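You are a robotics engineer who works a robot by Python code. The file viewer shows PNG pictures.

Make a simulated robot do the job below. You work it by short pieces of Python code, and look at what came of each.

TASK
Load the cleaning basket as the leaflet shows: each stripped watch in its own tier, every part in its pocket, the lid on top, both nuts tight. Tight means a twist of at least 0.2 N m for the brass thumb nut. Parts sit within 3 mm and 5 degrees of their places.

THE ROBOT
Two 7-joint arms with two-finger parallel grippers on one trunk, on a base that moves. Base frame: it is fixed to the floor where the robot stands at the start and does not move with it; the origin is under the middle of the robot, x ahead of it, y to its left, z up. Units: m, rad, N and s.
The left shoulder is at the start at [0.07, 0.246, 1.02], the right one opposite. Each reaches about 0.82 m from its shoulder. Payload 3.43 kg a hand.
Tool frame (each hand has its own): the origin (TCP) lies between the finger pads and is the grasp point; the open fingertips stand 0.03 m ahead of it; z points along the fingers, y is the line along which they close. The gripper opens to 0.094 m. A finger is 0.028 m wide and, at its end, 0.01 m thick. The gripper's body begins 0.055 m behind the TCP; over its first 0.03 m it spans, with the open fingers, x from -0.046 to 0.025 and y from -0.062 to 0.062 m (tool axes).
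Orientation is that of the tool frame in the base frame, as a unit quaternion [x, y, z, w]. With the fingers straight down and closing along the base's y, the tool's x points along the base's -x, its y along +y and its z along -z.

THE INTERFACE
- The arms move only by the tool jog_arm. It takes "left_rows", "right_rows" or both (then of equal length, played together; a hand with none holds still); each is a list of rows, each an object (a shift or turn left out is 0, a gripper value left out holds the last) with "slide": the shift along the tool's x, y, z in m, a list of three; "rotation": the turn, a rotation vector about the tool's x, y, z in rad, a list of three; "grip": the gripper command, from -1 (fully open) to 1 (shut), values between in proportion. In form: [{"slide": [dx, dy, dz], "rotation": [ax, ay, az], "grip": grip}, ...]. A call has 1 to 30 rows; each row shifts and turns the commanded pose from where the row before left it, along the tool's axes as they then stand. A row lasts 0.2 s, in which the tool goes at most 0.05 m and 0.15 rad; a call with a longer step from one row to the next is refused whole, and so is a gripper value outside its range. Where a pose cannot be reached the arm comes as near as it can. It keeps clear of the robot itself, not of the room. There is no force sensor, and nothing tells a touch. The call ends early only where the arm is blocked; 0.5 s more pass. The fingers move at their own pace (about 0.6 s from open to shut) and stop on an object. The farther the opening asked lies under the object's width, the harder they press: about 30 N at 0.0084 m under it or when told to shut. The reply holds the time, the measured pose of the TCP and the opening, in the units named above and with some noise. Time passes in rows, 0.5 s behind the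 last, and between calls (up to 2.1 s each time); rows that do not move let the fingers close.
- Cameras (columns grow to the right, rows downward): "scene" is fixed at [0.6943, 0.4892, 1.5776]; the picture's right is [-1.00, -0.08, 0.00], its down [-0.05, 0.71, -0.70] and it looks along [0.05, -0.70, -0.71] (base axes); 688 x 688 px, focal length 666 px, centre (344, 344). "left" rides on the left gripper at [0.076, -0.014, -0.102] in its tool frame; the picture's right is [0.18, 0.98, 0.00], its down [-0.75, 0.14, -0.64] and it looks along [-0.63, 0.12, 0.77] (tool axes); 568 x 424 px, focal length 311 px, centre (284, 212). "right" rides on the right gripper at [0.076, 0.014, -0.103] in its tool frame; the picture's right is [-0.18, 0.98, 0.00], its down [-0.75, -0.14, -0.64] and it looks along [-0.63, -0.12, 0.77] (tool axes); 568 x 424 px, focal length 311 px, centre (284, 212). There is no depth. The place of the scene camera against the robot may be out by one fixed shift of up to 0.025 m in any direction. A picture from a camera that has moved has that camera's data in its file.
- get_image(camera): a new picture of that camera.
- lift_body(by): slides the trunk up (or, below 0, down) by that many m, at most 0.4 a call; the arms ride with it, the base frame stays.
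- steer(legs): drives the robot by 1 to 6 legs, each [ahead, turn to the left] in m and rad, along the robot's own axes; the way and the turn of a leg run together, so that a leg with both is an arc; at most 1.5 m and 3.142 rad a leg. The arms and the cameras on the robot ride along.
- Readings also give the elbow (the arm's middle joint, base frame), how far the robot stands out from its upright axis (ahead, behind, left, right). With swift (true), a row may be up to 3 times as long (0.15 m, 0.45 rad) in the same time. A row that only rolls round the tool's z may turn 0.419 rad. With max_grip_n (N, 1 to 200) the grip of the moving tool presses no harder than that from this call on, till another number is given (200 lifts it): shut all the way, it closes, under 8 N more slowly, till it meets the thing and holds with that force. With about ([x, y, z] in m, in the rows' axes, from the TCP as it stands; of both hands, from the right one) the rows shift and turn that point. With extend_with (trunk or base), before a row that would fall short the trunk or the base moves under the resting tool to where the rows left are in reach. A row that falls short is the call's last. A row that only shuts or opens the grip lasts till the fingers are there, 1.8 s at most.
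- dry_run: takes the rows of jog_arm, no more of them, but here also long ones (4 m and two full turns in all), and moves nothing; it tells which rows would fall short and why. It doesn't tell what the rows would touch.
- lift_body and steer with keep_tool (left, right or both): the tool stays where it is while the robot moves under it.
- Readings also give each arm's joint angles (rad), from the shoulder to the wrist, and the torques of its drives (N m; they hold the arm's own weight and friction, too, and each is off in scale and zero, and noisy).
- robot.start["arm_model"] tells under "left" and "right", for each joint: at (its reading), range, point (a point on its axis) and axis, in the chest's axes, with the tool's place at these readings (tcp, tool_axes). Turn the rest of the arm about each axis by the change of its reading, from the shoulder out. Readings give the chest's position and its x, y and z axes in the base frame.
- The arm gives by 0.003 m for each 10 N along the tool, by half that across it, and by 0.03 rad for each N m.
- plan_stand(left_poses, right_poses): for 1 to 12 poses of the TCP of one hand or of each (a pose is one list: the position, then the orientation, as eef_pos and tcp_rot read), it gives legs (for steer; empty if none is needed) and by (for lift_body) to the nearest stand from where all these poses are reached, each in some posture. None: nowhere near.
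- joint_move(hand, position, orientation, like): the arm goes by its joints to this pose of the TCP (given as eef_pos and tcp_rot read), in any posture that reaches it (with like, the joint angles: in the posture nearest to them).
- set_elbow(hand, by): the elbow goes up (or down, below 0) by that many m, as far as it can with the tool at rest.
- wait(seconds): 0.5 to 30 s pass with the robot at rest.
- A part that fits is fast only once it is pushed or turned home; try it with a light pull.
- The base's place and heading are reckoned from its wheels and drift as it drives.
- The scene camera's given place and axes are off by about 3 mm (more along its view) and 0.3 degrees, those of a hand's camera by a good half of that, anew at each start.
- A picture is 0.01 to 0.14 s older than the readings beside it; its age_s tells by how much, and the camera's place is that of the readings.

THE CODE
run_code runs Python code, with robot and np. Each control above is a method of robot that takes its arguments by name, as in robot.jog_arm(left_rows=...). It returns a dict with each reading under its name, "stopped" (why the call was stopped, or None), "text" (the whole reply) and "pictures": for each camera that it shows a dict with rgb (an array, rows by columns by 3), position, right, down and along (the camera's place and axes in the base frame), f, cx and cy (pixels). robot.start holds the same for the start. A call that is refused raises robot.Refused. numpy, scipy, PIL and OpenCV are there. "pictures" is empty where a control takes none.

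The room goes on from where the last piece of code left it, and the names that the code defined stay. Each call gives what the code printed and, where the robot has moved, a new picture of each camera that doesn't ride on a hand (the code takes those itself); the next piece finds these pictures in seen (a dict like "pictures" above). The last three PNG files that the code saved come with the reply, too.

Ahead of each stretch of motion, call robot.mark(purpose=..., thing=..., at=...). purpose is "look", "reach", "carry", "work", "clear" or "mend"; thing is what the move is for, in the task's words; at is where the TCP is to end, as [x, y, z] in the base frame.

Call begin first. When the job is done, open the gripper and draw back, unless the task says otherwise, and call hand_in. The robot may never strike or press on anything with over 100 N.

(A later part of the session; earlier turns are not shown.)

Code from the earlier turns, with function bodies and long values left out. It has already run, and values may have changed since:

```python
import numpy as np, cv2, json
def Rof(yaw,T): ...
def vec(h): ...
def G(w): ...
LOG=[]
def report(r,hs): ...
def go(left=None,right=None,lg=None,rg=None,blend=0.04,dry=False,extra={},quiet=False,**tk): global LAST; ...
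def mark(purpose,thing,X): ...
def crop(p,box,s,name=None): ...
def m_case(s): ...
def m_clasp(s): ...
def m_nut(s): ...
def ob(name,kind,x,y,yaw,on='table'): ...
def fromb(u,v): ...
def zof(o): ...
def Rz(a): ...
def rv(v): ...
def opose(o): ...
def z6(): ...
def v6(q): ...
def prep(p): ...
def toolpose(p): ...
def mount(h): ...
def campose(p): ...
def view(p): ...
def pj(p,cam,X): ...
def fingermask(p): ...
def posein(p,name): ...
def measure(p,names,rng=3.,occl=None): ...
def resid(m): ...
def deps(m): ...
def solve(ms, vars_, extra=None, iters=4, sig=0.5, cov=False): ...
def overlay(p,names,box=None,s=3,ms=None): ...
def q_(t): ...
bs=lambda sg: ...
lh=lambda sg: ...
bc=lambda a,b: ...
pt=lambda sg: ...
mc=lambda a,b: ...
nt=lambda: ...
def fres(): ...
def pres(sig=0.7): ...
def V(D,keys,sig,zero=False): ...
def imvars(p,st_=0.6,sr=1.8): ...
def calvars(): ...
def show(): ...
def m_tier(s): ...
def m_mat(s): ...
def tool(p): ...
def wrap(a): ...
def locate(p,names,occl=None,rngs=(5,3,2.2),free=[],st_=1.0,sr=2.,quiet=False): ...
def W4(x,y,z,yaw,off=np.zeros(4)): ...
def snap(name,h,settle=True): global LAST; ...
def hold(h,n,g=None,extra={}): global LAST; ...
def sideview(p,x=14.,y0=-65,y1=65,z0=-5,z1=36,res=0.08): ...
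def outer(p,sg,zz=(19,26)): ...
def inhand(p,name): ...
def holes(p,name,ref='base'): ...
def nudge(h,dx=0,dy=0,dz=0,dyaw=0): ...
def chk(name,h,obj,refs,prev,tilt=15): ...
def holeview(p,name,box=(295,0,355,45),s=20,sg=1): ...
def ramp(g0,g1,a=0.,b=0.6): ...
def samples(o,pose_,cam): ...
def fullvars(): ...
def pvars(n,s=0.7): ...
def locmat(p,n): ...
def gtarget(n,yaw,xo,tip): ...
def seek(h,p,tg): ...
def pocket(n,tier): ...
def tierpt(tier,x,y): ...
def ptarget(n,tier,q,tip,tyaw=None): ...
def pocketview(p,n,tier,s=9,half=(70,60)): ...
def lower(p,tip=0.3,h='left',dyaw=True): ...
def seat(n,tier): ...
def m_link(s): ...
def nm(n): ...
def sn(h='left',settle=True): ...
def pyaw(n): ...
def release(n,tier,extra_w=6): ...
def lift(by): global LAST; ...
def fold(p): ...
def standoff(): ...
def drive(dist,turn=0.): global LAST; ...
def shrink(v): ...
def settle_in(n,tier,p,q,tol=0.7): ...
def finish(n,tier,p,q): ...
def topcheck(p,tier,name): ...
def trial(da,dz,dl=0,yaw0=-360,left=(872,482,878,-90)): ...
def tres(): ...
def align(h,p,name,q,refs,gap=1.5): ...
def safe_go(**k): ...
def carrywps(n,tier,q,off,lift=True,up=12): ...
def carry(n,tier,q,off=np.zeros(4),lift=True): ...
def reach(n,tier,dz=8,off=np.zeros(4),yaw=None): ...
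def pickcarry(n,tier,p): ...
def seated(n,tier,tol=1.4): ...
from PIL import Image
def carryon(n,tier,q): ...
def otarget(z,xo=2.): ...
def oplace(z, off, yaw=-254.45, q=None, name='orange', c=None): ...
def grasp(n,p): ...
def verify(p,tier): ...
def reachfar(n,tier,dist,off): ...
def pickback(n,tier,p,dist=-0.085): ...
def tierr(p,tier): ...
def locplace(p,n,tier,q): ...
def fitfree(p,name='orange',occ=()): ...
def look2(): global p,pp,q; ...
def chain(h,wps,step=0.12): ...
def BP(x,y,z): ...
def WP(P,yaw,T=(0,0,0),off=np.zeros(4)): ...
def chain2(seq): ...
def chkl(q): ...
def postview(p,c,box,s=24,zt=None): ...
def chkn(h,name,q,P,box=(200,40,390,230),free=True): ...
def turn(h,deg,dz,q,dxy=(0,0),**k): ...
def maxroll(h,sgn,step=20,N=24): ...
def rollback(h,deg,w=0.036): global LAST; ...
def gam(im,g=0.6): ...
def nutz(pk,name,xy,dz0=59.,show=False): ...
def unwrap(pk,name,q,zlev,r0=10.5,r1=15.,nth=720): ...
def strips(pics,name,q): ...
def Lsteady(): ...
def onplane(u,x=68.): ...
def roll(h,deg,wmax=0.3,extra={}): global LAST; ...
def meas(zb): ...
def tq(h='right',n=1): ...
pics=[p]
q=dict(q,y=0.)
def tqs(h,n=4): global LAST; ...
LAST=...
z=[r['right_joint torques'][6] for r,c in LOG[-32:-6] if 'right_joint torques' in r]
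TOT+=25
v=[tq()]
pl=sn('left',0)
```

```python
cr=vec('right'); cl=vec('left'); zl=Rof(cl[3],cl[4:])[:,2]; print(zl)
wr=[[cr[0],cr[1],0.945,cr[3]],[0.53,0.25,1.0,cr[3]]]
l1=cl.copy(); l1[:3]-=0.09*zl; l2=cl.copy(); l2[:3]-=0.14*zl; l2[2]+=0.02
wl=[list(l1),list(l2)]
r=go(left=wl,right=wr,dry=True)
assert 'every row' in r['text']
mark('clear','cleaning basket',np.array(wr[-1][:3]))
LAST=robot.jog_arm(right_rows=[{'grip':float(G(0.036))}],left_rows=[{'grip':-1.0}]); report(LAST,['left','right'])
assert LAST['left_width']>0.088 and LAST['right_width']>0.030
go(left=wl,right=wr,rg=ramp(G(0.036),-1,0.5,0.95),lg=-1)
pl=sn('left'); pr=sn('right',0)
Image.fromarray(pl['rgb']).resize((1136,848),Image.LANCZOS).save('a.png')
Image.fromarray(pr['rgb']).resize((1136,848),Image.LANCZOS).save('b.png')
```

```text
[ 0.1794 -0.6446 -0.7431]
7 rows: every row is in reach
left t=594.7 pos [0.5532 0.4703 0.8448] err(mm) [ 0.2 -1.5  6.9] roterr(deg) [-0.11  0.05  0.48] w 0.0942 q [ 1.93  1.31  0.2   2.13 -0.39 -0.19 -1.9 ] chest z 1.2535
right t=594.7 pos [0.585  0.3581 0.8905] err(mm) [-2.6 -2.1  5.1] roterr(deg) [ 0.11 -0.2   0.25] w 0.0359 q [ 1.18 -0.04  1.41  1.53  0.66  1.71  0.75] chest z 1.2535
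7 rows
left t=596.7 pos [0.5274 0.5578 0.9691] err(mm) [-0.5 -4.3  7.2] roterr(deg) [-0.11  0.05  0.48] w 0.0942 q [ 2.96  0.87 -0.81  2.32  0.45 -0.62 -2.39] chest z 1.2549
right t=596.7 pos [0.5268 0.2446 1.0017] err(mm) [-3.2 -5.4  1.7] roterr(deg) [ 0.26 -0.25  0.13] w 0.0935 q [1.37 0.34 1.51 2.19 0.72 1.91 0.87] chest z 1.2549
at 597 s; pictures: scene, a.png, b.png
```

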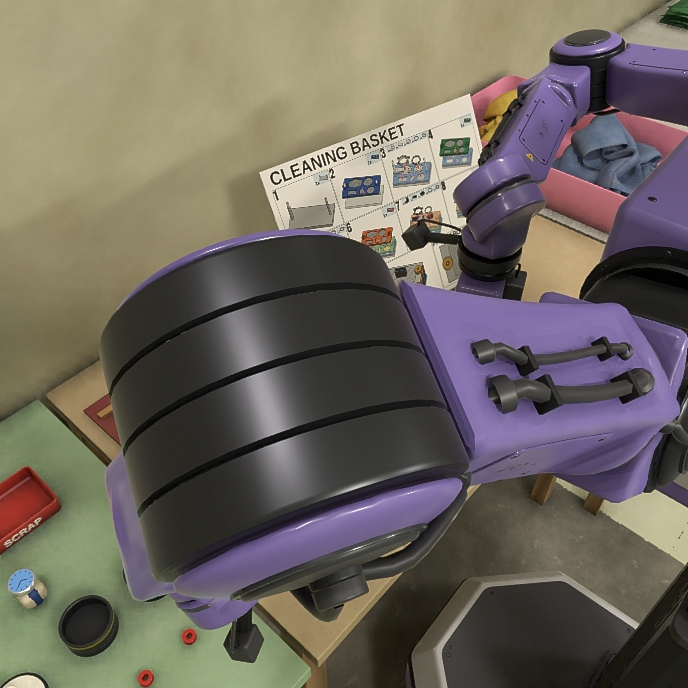

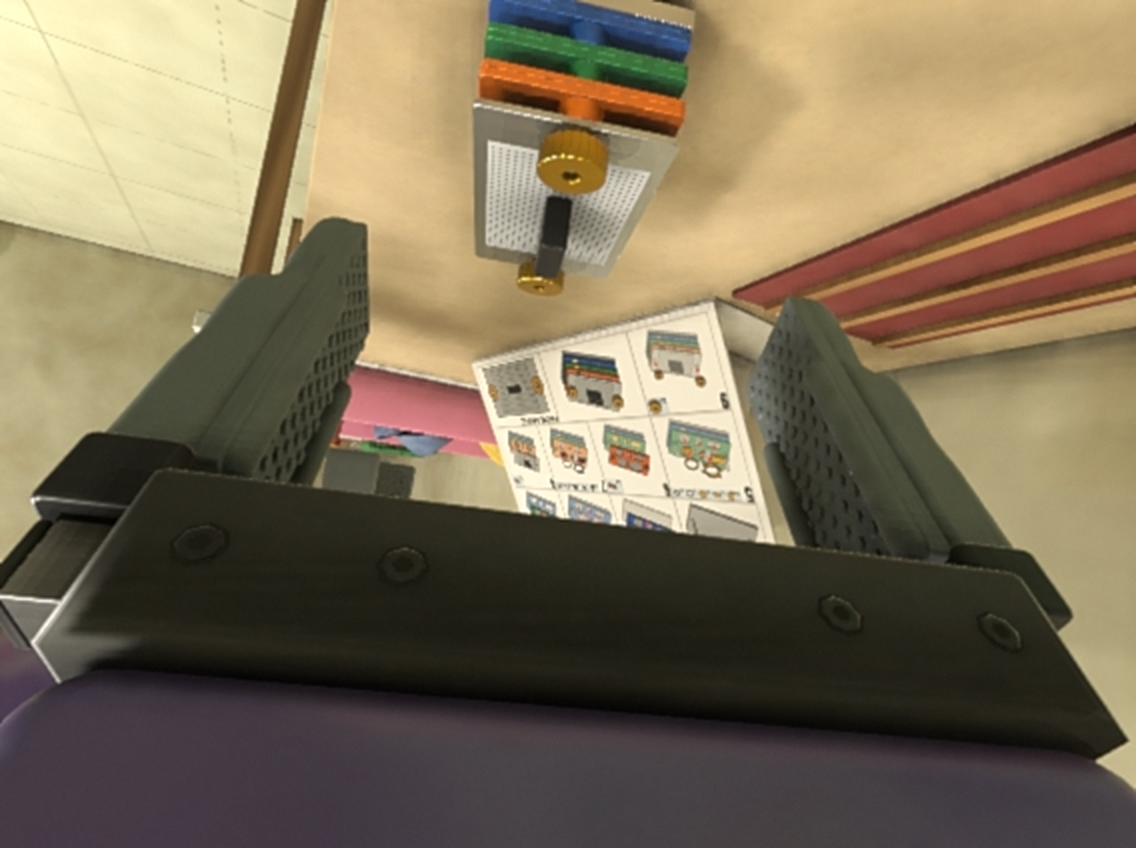

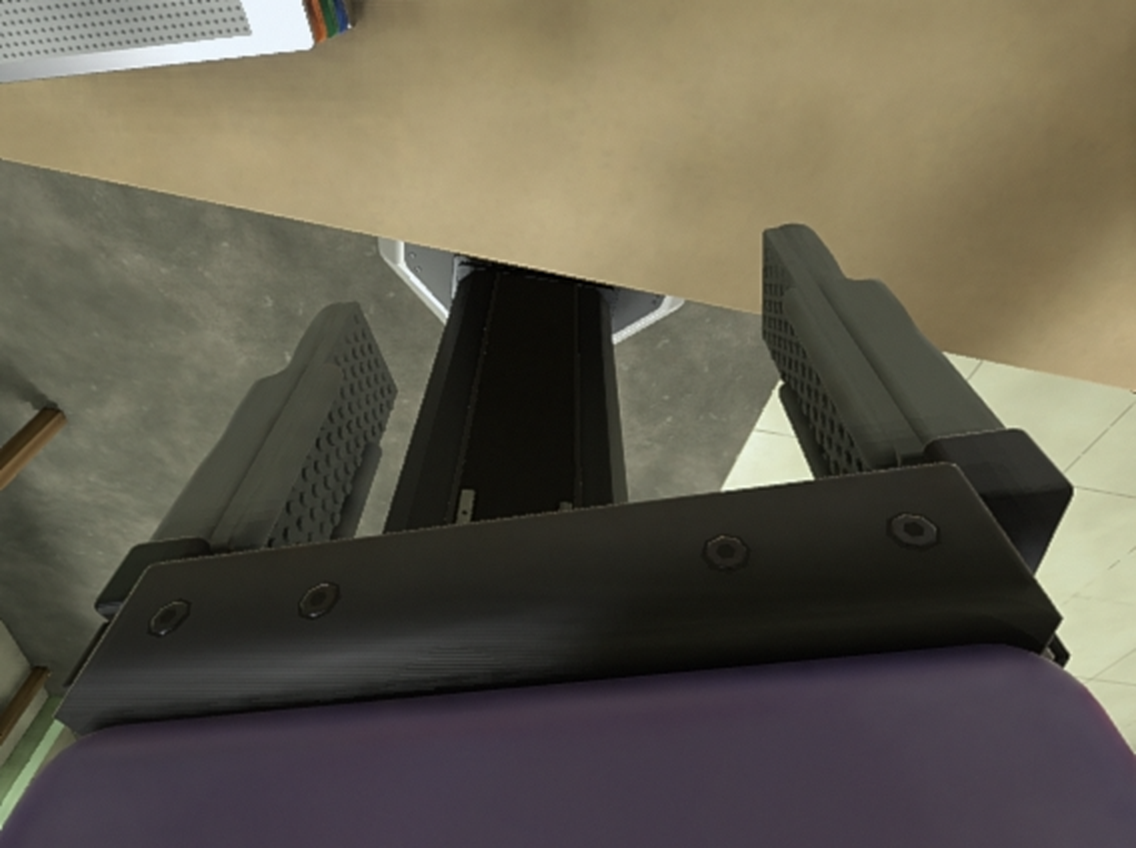

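```python
pl['dl'].update(x=0.,y=0.,z=0.)
locate(pl,['lid'],st_=3.,rngs=(8,4,2.2))
Image.fromarray(overlay(pl,['lid'],(210,0,380,160),6,pl['ms'])).rotate(180).save('a.png')
print(np.round(LAST['left_joint torques'],2),np.round(LAST['right_joint torques'],2))
```

```text
tool [529.02 554.62 968.84] -73.83 [ 10.67 -36.91] true-cmd [ 1.09 -7.42  6.89] 0.62 dl [ 1.9 -3.7 -0.8  0.9 -0.3 -0.4] sd [0.37 0.62 0.51 1.84 1.89 1.67]
   {'lid': (131, 0.12)}
[ 5.58 -9.46  2.96 -0.36  0.19 -0.25  0.05] [17.69 -1.01  5.14  0.64  0.03 -0.04  0.05]
at 597 s; pictures: a.png
```

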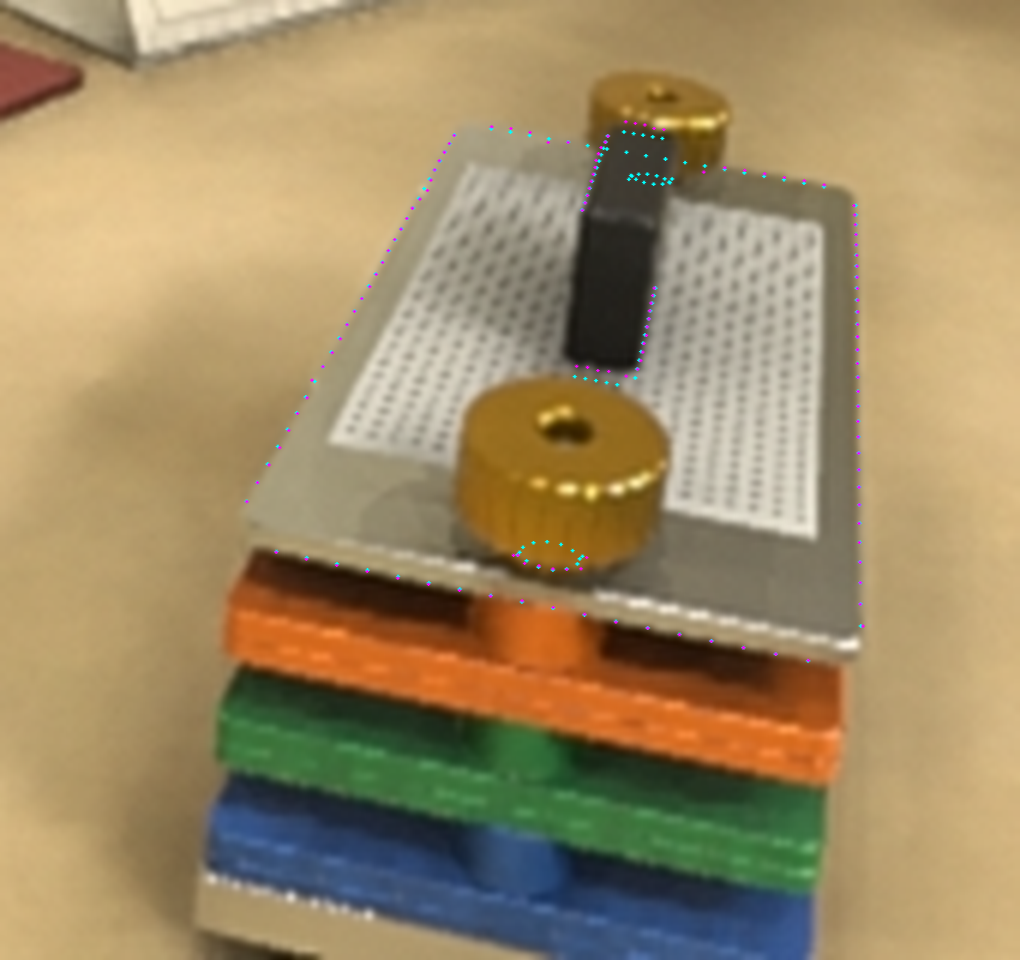

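Request:
hand_in()

```text
Handed in.
```

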